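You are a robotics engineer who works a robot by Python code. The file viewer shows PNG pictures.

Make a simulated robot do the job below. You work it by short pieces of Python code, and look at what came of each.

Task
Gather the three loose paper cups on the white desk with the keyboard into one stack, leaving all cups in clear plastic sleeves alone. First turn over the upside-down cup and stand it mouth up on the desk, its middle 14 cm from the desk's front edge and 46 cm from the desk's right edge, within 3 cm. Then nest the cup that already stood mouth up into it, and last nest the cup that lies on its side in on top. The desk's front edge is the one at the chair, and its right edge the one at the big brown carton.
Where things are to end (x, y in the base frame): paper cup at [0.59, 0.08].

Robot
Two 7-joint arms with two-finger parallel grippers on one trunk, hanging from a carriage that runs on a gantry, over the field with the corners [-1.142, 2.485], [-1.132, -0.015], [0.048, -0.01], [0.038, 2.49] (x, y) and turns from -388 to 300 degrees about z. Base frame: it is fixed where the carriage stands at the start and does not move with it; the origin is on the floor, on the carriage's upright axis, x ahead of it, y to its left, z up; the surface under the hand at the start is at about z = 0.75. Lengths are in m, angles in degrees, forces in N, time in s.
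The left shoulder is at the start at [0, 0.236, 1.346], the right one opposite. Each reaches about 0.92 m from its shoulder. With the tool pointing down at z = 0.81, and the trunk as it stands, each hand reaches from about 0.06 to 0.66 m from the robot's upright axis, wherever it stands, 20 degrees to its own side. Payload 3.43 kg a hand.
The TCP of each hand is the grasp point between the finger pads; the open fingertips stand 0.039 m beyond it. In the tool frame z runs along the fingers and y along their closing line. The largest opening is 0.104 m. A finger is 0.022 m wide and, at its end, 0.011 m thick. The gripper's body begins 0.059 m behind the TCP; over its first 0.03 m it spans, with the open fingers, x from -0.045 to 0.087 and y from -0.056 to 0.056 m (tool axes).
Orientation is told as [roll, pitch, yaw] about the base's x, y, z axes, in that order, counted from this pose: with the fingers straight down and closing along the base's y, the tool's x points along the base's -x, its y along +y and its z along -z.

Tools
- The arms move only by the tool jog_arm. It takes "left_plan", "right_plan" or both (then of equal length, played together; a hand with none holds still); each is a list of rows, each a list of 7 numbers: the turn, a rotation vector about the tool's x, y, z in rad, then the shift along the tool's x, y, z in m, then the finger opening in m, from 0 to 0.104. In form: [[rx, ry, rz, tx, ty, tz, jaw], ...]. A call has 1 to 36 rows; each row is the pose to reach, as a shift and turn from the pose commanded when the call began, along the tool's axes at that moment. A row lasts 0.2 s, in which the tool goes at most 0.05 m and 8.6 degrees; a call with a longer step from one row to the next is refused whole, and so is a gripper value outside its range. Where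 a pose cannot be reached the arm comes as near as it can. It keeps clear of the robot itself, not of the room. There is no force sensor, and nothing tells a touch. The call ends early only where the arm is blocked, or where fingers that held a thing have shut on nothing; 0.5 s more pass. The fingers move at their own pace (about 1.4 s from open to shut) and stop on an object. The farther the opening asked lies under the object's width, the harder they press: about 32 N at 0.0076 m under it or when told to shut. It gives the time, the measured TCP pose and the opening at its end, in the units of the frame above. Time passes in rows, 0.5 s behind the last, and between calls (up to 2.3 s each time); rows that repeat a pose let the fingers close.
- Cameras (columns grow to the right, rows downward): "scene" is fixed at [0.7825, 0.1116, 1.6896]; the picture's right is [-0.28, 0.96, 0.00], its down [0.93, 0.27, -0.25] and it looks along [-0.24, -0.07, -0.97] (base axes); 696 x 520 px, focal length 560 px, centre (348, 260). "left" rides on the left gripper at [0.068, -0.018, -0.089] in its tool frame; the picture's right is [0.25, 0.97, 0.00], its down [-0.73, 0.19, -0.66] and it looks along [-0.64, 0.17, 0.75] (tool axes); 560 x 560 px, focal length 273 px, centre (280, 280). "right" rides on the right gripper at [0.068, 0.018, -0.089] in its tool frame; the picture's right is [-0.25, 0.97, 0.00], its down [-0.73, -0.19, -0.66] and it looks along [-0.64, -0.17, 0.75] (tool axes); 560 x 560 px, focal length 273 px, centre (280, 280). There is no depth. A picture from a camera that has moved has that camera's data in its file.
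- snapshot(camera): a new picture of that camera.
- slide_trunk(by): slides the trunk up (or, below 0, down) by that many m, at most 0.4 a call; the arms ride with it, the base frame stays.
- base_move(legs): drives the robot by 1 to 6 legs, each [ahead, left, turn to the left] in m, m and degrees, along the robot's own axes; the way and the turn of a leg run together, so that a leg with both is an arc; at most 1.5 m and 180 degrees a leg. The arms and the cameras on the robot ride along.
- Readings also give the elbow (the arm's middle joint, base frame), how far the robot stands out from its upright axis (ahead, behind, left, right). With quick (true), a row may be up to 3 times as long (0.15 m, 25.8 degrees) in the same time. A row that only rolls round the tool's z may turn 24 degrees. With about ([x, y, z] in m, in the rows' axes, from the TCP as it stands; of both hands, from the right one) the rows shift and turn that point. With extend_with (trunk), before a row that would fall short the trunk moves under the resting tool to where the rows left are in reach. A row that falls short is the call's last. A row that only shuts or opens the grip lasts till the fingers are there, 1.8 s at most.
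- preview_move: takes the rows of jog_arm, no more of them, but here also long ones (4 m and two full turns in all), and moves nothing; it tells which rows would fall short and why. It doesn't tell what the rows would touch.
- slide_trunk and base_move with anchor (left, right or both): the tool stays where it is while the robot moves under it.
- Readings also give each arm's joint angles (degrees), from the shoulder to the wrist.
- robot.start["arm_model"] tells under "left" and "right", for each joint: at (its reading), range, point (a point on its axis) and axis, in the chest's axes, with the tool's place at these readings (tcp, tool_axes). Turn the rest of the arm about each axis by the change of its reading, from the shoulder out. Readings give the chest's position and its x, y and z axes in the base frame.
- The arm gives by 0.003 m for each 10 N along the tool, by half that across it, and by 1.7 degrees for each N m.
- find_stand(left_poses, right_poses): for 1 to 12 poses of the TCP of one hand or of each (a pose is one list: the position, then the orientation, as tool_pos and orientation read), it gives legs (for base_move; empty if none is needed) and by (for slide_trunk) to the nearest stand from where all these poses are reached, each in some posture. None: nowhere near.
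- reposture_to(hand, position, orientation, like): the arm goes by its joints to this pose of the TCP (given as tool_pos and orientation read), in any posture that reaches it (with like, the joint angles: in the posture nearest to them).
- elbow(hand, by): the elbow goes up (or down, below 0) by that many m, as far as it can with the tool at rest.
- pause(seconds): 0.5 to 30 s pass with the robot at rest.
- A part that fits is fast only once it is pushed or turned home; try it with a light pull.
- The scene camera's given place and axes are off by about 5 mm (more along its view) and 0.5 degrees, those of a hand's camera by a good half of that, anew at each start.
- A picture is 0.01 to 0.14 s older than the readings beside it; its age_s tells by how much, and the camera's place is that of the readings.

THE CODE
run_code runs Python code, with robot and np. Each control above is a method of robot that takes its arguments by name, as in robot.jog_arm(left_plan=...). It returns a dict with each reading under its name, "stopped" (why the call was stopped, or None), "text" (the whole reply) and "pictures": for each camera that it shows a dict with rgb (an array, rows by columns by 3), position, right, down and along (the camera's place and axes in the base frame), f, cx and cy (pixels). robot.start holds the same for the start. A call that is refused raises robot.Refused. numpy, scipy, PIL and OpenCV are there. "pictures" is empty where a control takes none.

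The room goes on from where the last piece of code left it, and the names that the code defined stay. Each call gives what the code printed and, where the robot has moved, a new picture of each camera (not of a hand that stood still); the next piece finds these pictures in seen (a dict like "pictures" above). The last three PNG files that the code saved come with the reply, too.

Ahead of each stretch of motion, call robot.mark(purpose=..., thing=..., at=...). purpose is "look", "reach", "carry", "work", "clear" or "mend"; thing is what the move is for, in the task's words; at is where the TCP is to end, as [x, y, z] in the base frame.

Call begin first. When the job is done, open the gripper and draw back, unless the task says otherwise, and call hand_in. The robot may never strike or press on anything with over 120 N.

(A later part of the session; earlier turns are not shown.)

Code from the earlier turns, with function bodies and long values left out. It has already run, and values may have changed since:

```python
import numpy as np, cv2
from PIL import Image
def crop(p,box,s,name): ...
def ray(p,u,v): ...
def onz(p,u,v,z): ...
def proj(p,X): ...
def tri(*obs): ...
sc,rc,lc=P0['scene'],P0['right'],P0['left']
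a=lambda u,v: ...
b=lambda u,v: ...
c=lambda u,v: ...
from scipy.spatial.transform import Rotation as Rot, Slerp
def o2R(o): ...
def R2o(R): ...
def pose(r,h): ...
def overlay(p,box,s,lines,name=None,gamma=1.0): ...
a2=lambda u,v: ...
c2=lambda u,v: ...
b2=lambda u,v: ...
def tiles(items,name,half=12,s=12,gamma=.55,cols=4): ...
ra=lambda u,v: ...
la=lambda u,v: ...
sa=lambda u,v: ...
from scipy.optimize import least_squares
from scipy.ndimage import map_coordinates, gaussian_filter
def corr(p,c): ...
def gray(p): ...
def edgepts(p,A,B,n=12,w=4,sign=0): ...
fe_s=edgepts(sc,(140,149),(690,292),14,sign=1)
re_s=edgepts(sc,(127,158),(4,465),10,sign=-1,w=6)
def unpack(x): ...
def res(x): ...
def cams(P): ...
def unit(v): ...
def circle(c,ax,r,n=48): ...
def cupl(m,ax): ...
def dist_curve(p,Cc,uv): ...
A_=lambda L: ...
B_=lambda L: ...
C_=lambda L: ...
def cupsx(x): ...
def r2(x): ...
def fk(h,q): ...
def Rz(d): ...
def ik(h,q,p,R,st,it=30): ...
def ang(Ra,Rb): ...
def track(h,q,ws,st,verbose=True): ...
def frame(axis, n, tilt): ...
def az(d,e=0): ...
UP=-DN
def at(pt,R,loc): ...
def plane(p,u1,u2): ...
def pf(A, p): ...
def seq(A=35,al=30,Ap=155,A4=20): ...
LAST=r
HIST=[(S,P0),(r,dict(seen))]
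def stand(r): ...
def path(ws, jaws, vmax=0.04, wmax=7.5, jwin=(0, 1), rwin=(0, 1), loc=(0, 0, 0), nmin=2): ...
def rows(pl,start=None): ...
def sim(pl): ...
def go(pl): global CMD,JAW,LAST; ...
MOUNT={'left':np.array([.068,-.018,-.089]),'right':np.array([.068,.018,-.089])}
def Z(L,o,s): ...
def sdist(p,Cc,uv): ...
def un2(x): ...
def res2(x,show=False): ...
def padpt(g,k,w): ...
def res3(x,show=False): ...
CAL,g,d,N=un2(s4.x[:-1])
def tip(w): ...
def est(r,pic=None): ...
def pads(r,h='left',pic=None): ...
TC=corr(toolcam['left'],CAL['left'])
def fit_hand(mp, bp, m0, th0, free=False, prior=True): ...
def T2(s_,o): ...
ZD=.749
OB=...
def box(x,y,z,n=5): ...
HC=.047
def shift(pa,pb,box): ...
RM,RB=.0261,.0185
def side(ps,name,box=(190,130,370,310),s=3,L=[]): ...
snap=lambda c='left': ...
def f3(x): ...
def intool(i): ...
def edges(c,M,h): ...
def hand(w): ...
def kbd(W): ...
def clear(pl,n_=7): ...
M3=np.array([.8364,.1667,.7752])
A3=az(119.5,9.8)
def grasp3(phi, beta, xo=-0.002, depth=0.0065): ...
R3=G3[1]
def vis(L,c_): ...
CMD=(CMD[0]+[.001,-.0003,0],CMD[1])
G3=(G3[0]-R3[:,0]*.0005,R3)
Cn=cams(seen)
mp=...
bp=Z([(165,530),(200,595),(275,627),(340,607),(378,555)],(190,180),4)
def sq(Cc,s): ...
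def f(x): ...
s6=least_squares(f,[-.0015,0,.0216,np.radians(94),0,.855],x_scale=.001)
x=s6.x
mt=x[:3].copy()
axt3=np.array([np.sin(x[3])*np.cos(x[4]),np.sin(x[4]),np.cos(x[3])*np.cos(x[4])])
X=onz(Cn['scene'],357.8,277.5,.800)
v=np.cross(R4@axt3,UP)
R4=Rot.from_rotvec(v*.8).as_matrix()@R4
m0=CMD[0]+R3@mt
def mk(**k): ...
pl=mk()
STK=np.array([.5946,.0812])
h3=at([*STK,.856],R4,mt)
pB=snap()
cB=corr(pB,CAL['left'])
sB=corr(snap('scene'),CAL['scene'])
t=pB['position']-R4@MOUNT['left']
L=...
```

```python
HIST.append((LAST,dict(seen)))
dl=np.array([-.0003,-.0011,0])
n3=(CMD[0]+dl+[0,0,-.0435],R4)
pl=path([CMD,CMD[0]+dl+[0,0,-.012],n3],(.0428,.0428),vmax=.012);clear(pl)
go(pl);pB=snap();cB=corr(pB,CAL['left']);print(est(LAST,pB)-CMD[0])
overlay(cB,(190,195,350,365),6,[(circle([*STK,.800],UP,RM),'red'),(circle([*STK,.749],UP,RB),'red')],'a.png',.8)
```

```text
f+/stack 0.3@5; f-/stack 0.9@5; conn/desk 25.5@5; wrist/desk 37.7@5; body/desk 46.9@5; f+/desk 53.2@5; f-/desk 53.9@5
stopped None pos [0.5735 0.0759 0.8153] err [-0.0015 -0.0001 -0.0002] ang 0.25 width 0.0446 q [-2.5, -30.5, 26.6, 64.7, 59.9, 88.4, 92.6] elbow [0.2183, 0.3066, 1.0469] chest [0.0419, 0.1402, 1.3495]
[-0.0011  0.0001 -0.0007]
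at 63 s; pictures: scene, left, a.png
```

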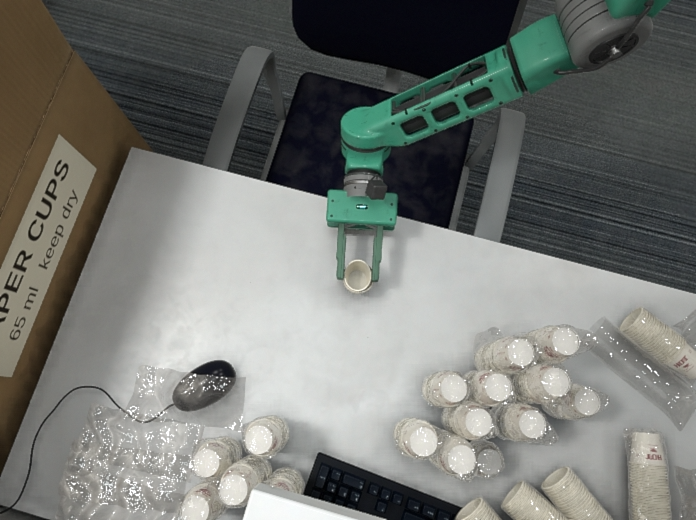

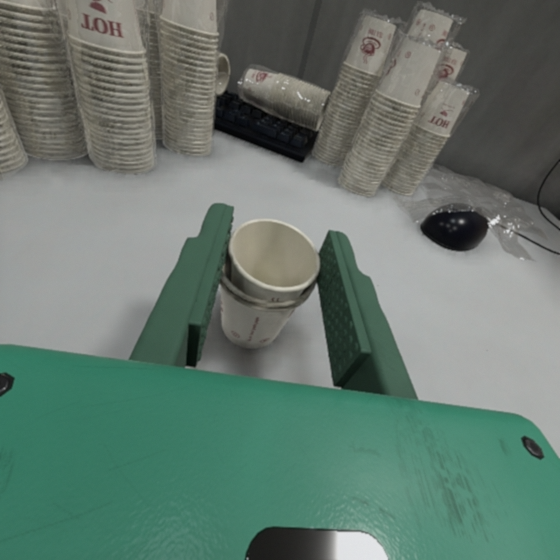

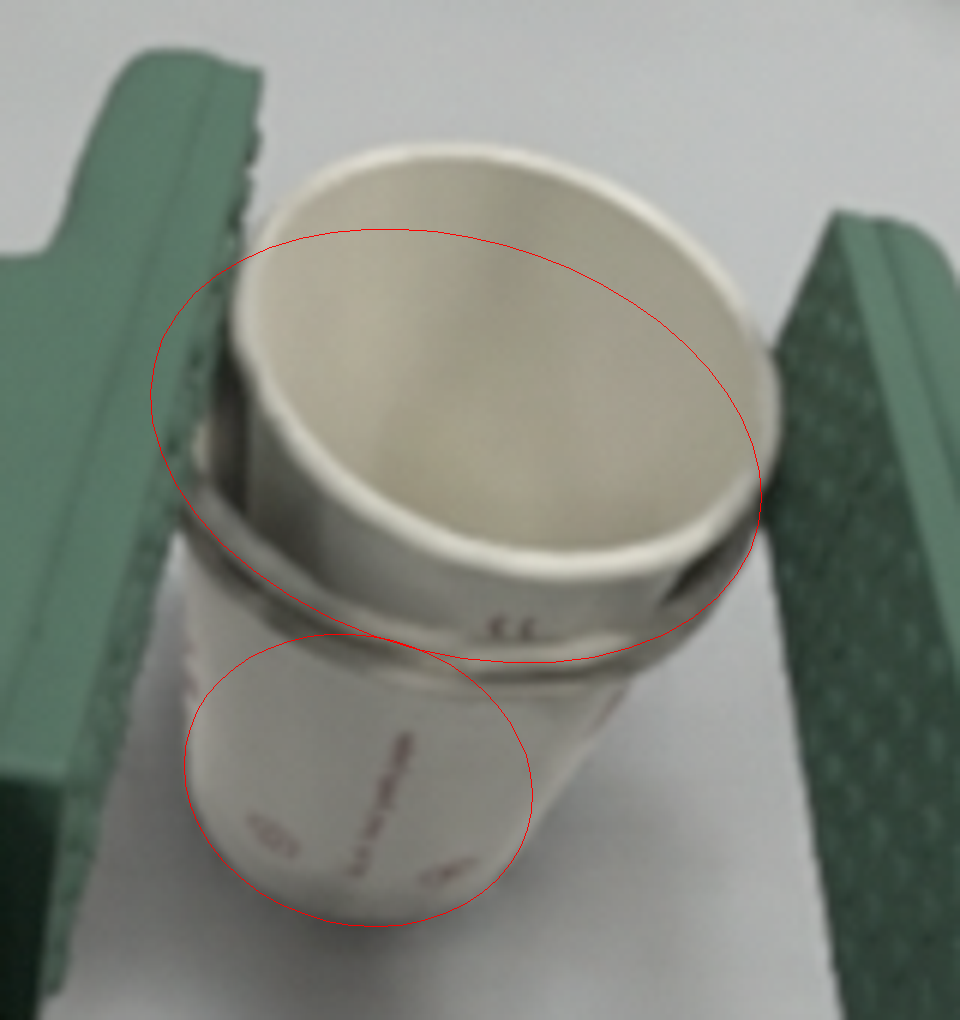

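```python
HIST.append((LAST,dict(seen)))
end=CMD[0]-az(12)*.09+[0,0,.09]
robot.mark(purpose='clear',thing='stack of three paper cups',at=[float(x) for x in end])
go([(CMD[0],R4,.085)]);pB=snap();cB=corr(pB,CAL['left'])
ims=[overlay(cB,(200,215,340,365),5,L,gamma=.8) for L in([],[(circle([*STK,z],UP,RM),'red') for z in(.796,.800,.804)])]
o=Image.new('RGB',(1400,750));o.paste(ims[0],(0,0));o.paste(ims[1],(700,0));o.save('a.png')
```

```text
stopped None pos [0.5734 0.0759 0.8152] err [-0.0016 -0.0001 -0.0003] ang 0.31 width 0.0844 q [-2.6, -30.5, 26.7, 64.7, 60.0, 88.4, 92.6] elbow [0.2183, 0.3066, 1.0469] chest [0.0419, 0.1402, 1.3495]
at 65 s; pictures: scene, left, a.png
```

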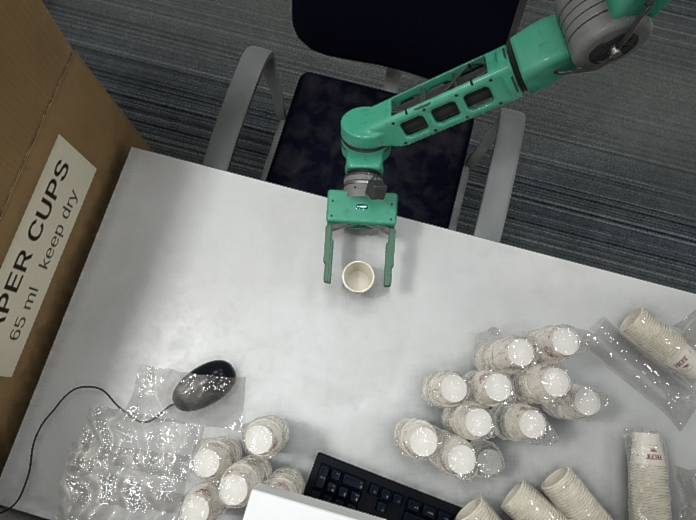

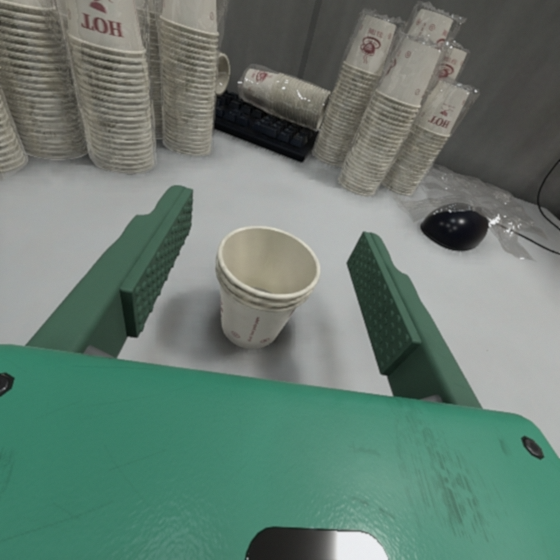

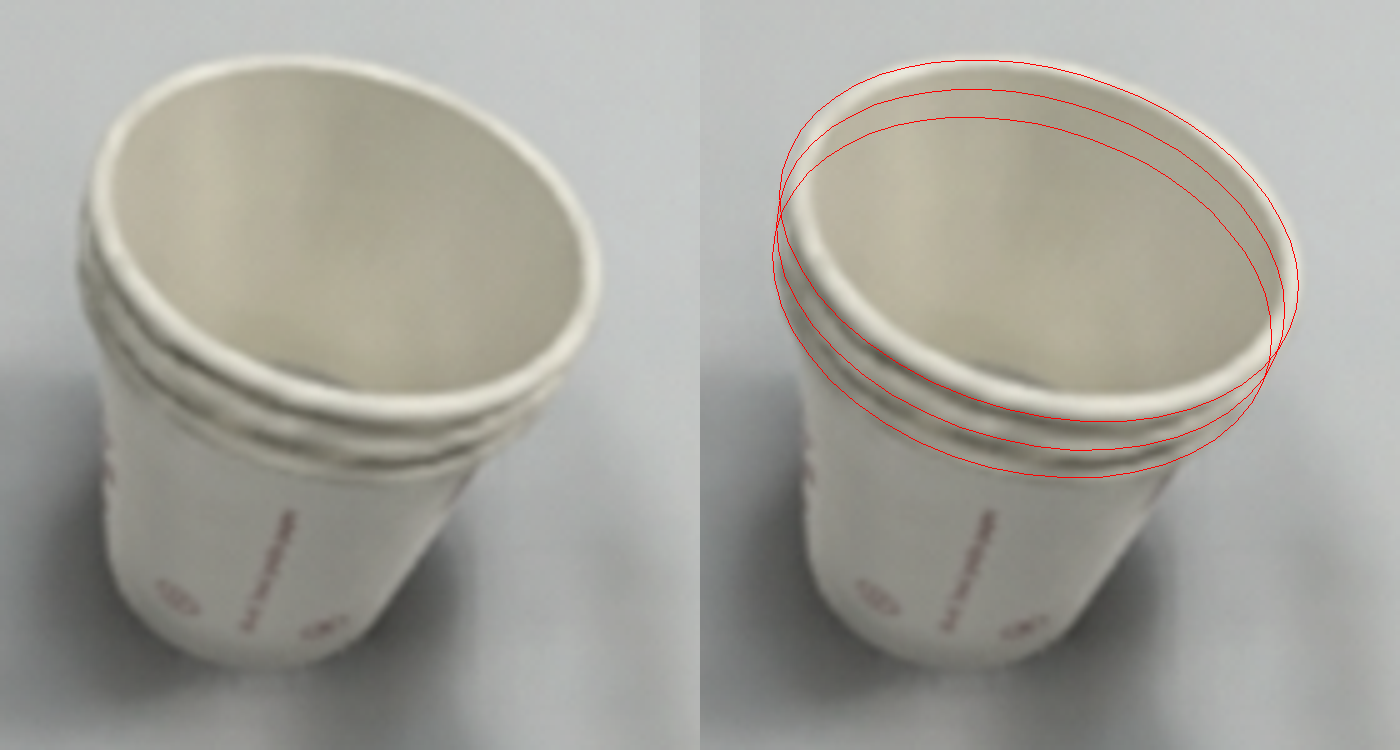

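```python
end=CMD[0]-az(12)*.06+[0,0,.12]
robot.mark(purpose='clear',thing='stack of three paper cups',at=[float(x) for x in end])
pl=path([CMD,(end,R4)],(.085,.104));sim(pl);clear(pl)
go(pl);sF=snap('scene');cF=corr(sF,CAL['scene'])
X=onz(cF,357.8,276.5,.804);print('stack',X,'from front',X[0]-onz(cF,*fe_s[6],ZD)[0],'from right',X[1]-onz(cF,*re_s[2],ZD)[1])
g0=gaussian_filter(gray(sc),1);g1=gaussian_filter(gray(sF),1);g1*=np.median(g0[300:]/g1[300:])
Image.fromarray(np.clip(np.abs(g1-g0)*5,0,255).astype(np.uint8)).resize((1392,1040)).save('a.png')
```

```text
sim 5 rows; min [-16. -48.  28.  68.  60.  90.  70.] max [ -4. -33.  38.  86.  61. 105.  90.] end [-16. -48.  38.  86.  60. 105.  70.] err 0.0000
f-/stack 23.6@0; f+/stack 24.2@0; conn/desk 40.5@0; wrist/desk 52.7@0; body/desk 61.9@0; conn/stack 62.6@0; body/stack 62.8@0
stopped None pos [0.516  0.064  0.9352] err [-0.0003  0.0005 -0.0003] ang 0.43 width 0.1035 q [-15.9, -47.7, 37.4, 86.9, 60.5, 105.1, 69.4] elbow [0.2179, 0.3684, 1.0742] chest [0.0419, 0.1402, 1.3495]
stack [0.5934 0.0804 0.804 ] from front 0.13551407545393174 from right 0.4598034389023705
at 66 s; pictures: scene, left, a.png
```

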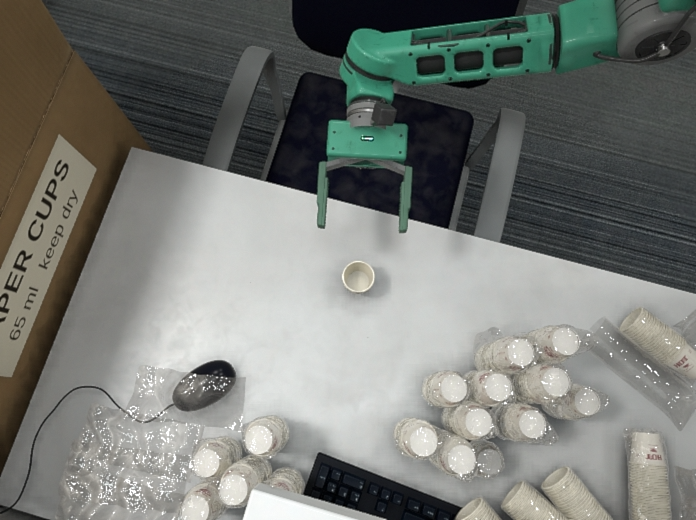

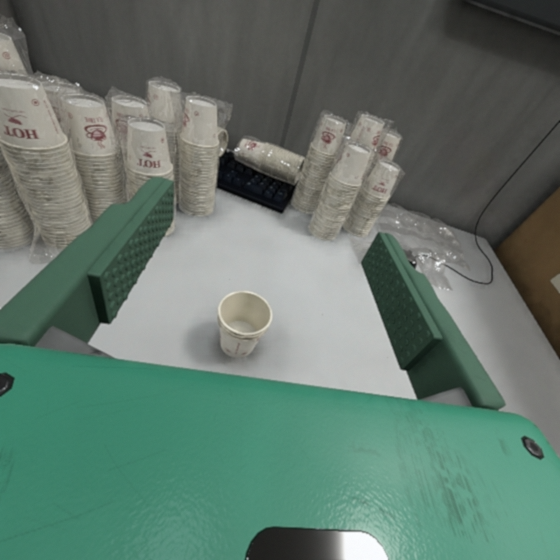

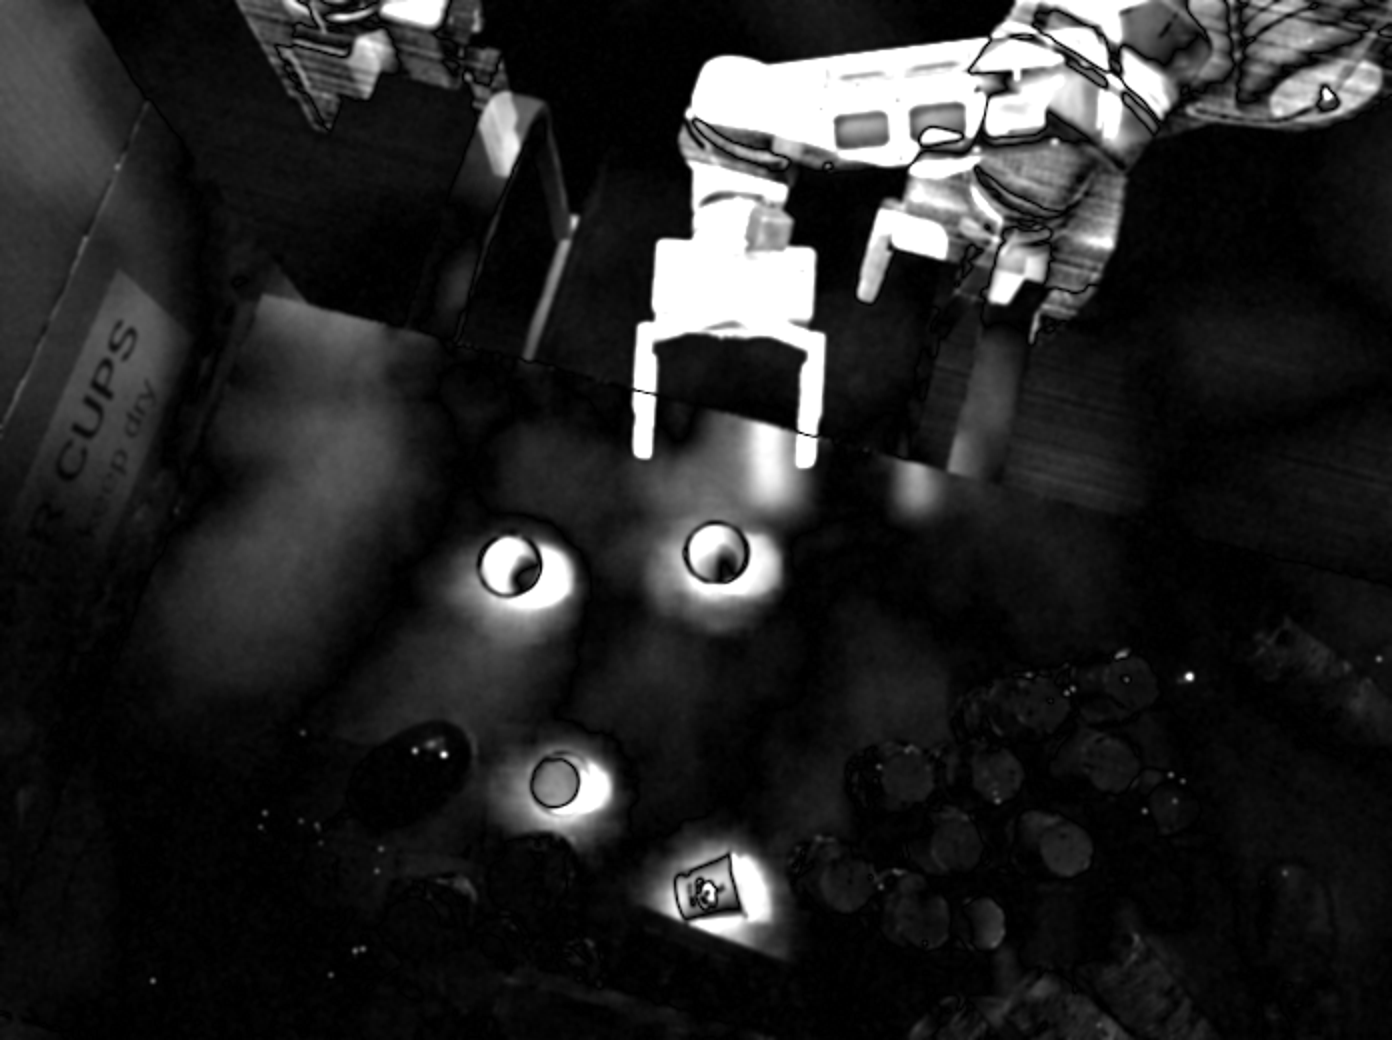

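Request:
hand_in()

```text
Handed in.
```

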